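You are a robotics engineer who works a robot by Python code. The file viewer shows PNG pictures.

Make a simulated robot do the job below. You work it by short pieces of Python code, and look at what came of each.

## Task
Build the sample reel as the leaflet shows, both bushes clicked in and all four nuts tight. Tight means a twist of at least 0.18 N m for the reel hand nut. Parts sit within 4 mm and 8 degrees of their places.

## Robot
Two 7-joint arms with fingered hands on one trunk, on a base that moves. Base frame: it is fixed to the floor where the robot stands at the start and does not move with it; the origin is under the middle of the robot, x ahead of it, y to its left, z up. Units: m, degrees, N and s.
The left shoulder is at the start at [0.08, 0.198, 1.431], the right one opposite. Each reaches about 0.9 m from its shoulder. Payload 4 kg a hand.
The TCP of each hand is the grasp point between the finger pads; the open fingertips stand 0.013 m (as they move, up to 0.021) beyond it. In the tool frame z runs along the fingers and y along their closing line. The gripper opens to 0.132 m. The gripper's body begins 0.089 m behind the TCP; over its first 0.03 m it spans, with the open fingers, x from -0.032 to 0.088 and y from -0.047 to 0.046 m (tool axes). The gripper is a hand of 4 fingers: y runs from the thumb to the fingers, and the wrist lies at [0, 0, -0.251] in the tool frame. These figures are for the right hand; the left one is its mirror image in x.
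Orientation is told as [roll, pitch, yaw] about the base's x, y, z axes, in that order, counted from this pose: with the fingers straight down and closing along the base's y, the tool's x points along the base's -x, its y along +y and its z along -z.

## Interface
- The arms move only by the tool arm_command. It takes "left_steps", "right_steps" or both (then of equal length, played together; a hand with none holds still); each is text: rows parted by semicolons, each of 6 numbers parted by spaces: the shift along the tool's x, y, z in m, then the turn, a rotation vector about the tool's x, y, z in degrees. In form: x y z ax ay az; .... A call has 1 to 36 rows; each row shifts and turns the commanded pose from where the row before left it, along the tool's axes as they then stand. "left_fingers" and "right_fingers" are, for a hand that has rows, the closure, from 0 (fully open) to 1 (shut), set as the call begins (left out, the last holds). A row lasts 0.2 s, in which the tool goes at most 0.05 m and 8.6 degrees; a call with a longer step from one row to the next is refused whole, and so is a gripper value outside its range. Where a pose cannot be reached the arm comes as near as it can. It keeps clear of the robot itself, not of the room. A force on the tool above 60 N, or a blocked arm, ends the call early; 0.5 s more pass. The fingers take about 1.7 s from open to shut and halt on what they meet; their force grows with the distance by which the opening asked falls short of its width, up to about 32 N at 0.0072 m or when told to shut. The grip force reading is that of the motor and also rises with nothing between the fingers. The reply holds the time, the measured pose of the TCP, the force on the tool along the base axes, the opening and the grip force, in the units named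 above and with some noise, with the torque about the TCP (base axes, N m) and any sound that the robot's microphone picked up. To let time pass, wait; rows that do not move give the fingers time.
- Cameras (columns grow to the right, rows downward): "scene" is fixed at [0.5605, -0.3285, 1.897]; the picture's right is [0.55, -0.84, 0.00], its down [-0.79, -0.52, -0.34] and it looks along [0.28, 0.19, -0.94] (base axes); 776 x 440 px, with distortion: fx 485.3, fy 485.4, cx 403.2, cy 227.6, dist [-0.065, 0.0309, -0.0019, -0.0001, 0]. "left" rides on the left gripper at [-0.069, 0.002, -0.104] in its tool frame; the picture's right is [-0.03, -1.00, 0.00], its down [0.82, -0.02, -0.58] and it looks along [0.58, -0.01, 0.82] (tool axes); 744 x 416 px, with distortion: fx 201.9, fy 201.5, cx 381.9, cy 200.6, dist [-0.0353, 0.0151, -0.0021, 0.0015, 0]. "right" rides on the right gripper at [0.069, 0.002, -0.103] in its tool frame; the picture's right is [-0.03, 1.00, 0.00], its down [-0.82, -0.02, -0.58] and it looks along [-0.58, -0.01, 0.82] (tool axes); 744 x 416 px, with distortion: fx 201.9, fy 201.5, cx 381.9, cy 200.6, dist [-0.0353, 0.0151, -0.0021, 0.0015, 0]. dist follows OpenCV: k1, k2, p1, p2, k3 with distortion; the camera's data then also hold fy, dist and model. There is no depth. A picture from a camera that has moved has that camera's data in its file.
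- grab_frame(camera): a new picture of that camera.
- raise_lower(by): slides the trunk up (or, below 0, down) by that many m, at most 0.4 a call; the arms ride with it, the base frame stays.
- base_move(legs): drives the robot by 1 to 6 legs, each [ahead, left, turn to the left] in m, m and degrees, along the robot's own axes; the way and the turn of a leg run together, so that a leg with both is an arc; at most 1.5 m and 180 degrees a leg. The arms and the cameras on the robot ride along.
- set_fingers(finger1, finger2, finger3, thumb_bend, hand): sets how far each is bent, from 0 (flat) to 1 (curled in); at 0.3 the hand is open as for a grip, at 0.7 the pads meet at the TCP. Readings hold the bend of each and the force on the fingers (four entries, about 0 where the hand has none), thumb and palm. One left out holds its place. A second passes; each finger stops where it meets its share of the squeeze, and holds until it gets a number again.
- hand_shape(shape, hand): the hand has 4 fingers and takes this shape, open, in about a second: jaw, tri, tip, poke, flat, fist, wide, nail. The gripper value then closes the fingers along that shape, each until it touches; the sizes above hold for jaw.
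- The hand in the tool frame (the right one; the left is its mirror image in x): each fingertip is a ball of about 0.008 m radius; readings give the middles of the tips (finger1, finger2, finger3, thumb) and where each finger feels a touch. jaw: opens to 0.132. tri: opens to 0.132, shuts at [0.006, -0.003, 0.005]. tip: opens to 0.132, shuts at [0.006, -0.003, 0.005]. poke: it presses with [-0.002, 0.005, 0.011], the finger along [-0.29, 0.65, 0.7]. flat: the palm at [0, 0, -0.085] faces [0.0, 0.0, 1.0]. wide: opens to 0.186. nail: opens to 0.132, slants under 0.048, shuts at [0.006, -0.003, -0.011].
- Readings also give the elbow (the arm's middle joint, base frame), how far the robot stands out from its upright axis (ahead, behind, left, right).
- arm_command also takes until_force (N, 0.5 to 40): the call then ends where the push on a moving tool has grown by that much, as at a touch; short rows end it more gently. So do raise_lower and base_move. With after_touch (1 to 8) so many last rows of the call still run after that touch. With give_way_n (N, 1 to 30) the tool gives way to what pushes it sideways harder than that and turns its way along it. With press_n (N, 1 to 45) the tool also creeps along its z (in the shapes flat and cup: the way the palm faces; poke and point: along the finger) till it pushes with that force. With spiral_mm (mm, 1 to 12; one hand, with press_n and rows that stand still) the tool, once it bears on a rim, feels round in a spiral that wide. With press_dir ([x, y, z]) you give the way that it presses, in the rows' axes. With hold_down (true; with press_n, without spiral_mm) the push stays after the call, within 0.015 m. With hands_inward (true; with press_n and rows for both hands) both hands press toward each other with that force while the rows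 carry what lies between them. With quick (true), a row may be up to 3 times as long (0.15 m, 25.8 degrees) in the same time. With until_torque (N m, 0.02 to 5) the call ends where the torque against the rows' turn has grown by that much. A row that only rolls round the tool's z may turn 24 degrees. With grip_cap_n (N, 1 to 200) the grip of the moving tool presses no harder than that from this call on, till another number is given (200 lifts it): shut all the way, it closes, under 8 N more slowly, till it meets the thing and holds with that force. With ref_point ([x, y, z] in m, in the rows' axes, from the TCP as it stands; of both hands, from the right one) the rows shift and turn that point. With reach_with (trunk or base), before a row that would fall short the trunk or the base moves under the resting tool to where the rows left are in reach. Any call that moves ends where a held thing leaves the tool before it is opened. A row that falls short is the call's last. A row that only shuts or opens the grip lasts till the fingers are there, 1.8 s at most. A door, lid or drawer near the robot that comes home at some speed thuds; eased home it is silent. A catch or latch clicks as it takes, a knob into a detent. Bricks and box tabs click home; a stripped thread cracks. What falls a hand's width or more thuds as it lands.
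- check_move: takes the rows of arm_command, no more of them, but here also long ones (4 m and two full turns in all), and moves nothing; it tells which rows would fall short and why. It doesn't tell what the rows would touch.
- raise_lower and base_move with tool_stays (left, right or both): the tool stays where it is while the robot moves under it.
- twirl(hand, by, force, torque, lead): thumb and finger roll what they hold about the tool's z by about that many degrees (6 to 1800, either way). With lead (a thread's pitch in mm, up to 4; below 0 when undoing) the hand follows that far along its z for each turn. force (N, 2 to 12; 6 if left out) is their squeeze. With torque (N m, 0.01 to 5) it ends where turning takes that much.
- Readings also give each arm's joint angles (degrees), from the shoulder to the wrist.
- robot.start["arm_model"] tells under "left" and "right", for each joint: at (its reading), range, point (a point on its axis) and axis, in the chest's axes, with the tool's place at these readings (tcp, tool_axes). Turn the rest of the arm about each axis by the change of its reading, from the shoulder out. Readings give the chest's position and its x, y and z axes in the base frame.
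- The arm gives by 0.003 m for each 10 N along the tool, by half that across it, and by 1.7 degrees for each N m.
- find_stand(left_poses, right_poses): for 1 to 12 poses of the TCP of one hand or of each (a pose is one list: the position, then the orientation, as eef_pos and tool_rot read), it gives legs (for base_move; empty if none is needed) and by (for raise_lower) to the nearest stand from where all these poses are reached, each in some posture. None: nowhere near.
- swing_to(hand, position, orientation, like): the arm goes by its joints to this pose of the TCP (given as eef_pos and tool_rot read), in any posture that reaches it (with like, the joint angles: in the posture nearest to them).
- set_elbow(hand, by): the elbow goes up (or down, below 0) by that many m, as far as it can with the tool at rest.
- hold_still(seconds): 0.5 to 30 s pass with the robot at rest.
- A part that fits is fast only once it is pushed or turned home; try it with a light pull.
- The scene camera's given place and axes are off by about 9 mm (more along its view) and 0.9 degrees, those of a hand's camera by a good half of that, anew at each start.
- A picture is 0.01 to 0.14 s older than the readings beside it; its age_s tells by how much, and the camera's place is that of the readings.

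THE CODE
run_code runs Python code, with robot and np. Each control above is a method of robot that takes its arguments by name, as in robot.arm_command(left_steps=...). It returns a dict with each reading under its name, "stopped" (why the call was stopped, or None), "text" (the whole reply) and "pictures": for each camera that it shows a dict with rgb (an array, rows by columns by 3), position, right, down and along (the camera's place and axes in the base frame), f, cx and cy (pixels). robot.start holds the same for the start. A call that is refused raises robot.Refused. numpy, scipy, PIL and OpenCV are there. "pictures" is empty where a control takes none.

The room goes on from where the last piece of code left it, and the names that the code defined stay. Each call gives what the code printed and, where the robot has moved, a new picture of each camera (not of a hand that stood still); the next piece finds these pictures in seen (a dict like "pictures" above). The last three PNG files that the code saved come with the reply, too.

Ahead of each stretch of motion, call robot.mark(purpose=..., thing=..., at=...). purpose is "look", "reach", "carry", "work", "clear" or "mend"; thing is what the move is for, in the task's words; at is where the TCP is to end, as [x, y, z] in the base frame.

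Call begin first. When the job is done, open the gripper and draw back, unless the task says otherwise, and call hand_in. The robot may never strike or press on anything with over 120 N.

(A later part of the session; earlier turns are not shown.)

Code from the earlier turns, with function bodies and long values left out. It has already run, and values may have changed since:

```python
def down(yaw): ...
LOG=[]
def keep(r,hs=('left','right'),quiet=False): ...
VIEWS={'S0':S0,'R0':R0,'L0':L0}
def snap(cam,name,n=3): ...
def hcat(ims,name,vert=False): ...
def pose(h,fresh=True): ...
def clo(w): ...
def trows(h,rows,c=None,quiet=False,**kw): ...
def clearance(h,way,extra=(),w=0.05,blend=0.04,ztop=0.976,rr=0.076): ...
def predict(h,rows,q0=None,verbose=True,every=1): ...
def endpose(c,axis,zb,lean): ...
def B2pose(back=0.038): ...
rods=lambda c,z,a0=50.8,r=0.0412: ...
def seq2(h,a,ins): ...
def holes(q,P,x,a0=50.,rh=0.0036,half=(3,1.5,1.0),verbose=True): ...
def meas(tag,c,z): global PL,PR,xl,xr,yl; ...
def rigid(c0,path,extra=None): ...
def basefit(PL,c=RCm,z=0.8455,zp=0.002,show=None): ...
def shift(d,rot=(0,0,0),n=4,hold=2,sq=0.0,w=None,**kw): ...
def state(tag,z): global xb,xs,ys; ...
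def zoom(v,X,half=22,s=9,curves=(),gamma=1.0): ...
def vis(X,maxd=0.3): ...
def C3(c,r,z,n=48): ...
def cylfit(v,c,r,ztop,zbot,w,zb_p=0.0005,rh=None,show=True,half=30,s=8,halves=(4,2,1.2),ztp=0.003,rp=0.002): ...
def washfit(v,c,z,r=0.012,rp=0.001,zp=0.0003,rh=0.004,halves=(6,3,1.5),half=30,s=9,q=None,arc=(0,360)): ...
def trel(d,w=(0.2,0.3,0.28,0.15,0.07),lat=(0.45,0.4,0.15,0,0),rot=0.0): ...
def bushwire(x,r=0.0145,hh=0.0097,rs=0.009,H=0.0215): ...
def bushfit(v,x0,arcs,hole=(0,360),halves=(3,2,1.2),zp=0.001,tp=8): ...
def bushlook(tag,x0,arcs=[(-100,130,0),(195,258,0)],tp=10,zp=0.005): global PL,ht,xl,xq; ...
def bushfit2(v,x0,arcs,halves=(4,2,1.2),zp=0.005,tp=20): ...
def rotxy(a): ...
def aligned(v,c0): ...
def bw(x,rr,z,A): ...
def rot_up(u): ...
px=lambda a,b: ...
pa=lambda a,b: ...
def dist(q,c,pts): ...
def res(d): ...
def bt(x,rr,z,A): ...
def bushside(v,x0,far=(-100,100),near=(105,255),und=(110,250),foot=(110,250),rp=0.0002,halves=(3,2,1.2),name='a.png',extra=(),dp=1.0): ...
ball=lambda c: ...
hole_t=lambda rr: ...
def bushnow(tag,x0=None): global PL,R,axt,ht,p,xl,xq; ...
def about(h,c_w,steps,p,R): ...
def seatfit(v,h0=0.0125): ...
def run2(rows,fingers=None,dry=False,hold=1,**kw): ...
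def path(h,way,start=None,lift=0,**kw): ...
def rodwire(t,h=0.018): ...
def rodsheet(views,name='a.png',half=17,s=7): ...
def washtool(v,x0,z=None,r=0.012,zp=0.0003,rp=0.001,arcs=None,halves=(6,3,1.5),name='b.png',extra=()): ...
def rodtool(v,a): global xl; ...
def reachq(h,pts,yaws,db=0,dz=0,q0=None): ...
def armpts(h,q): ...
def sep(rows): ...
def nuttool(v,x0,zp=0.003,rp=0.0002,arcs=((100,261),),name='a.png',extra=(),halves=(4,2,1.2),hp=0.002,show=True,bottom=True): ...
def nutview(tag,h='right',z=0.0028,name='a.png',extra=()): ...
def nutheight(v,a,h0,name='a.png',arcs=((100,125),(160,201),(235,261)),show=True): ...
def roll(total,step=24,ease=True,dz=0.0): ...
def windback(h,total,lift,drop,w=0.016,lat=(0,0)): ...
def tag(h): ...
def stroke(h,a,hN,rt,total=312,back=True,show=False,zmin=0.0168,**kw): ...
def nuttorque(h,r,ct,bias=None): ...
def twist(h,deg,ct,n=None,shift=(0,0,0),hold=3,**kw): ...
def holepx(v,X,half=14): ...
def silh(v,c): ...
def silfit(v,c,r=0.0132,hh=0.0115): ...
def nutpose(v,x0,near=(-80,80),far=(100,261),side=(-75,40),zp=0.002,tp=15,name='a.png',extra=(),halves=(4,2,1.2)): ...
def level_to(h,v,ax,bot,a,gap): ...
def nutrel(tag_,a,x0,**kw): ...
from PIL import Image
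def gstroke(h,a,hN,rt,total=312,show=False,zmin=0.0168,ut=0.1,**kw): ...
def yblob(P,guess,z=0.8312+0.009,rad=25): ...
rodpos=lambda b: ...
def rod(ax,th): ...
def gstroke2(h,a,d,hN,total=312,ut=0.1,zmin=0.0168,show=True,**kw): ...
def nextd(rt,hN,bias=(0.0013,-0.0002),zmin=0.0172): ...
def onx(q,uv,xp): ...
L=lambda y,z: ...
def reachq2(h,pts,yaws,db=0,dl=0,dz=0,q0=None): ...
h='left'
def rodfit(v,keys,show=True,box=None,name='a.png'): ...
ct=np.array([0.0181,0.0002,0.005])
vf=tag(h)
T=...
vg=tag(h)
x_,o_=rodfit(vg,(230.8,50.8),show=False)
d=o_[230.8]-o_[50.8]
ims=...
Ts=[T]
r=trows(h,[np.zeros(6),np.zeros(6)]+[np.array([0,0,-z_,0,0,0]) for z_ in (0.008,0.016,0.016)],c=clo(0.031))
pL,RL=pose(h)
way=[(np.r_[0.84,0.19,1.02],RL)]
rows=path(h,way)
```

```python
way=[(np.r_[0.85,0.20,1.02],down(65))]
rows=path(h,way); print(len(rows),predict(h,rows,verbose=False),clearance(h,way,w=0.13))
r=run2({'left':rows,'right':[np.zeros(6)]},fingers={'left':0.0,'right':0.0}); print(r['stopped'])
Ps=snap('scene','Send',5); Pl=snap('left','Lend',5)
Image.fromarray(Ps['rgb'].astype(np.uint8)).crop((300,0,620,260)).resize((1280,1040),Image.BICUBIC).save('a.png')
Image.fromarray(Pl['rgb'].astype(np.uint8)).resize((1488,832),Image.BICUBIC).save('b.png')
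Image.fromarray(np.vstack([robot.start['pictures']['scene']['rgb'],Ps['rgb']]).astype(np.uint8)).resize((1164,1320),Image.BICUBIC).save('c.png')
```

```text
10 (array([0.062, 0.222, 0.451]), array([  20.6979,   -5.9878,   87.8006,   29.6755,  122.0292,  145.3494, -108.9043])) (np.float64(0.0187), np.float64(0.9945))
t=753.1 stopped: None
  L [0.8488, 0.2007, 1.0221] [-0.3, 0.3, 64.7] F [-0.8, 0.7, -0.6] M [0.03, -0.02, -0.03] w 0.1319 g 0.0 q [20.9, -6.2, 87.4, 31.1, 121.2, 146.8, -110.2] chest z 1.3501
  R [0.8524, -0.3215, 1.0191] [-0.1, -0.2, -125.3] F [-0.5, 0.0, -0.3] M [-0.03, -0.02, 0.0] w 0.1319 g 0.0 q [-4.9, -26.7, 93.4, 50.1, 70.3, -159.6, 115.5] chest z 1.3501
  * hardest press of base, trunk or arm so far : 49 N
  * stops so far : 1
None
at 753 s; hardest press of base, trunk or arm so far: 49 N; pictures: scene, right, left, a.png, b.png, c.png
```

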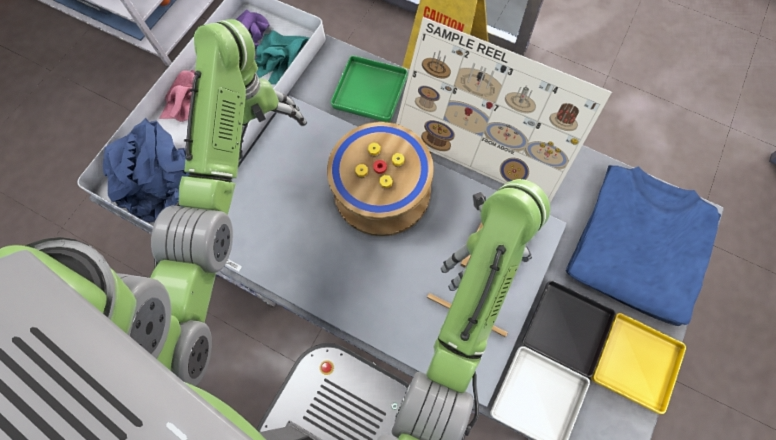

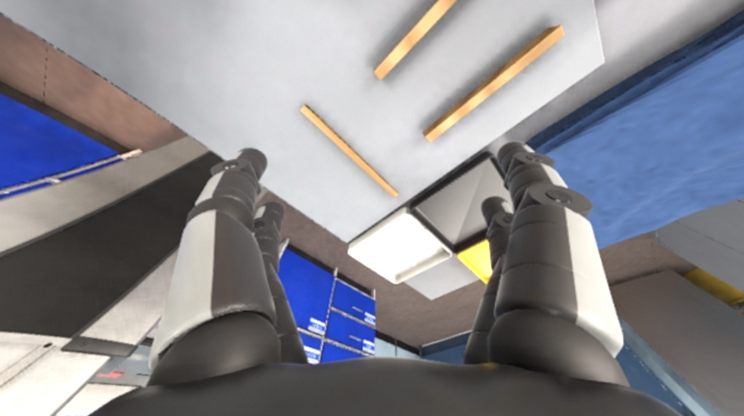

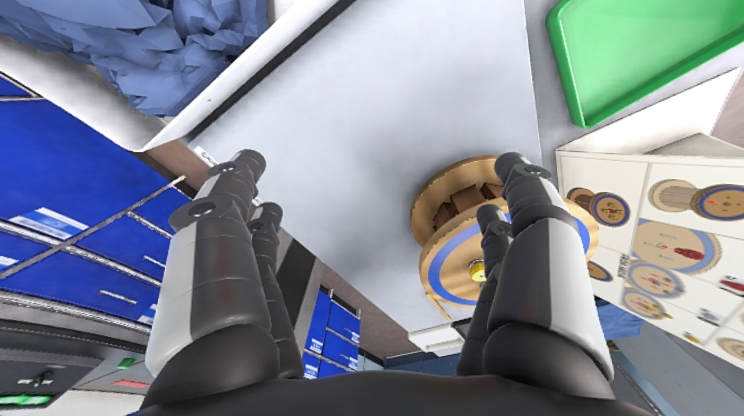

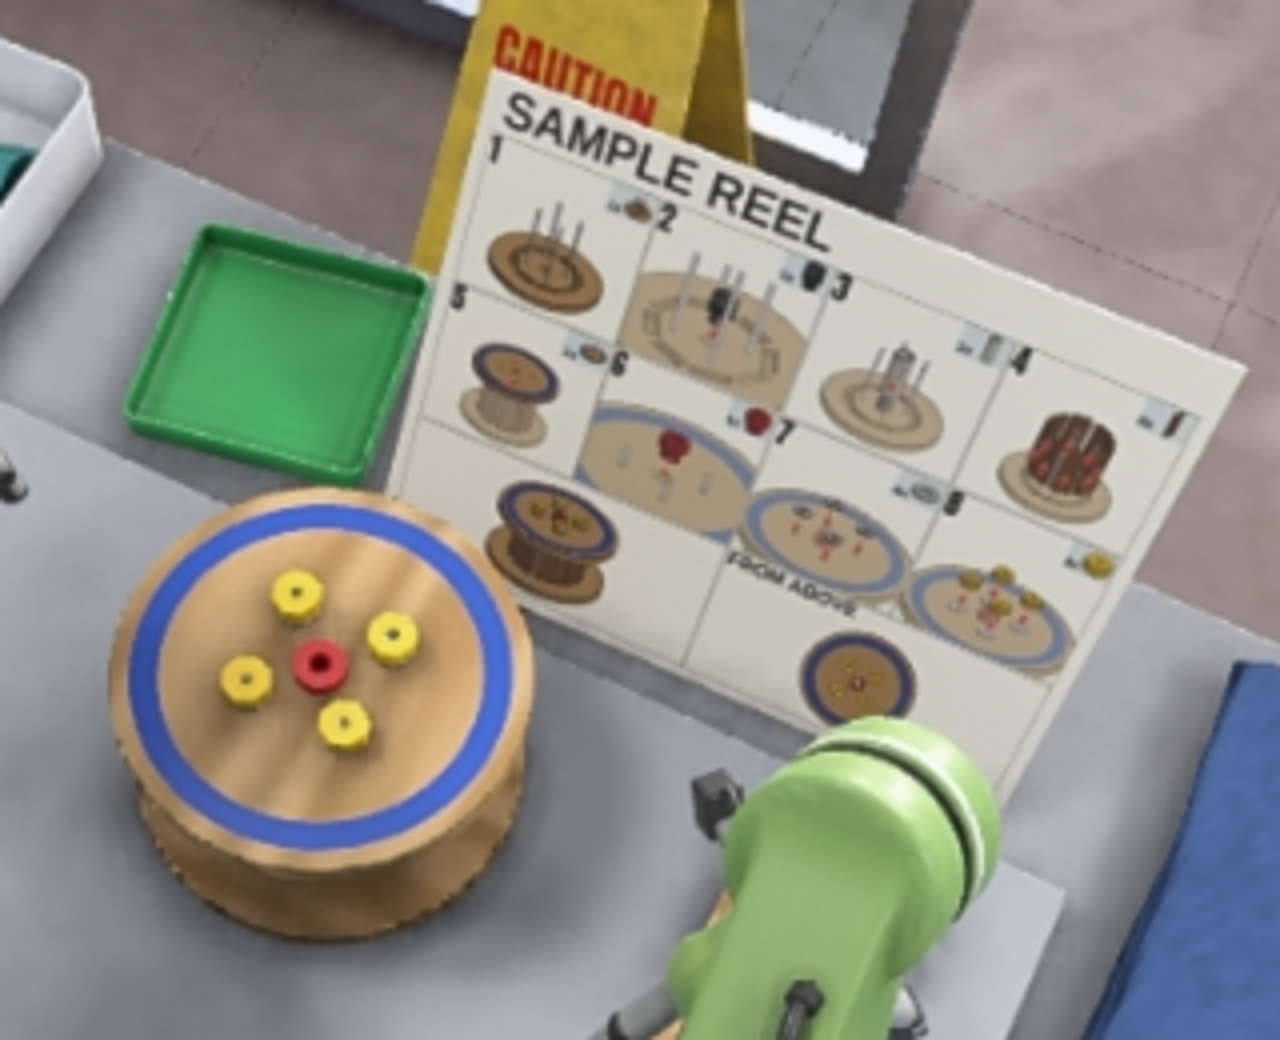

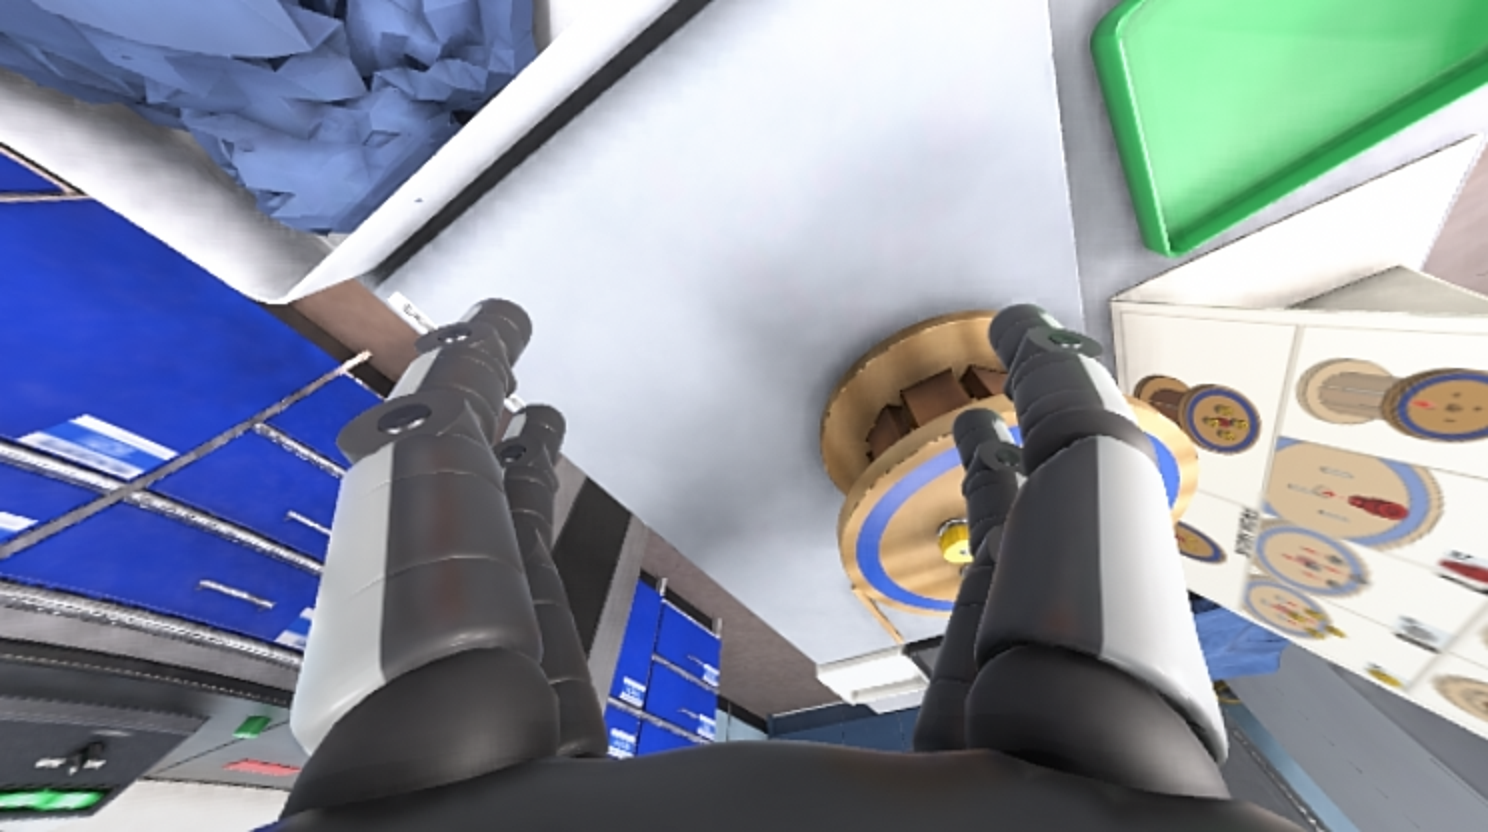

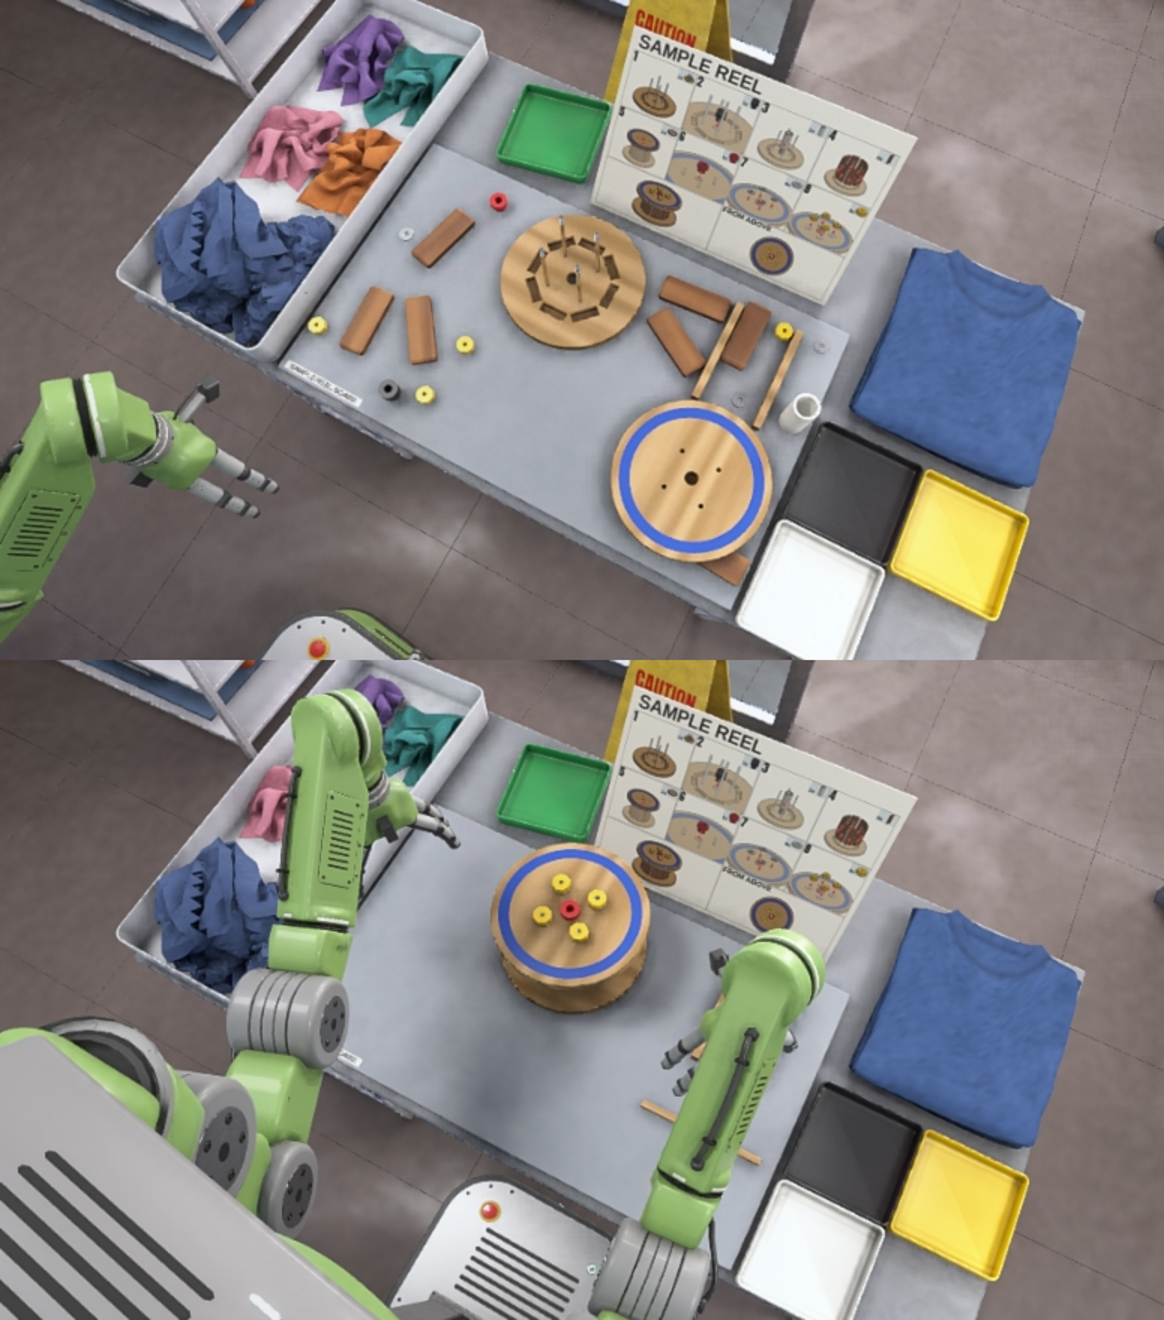

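Request:
hand_in()

```text
Handed in.
```

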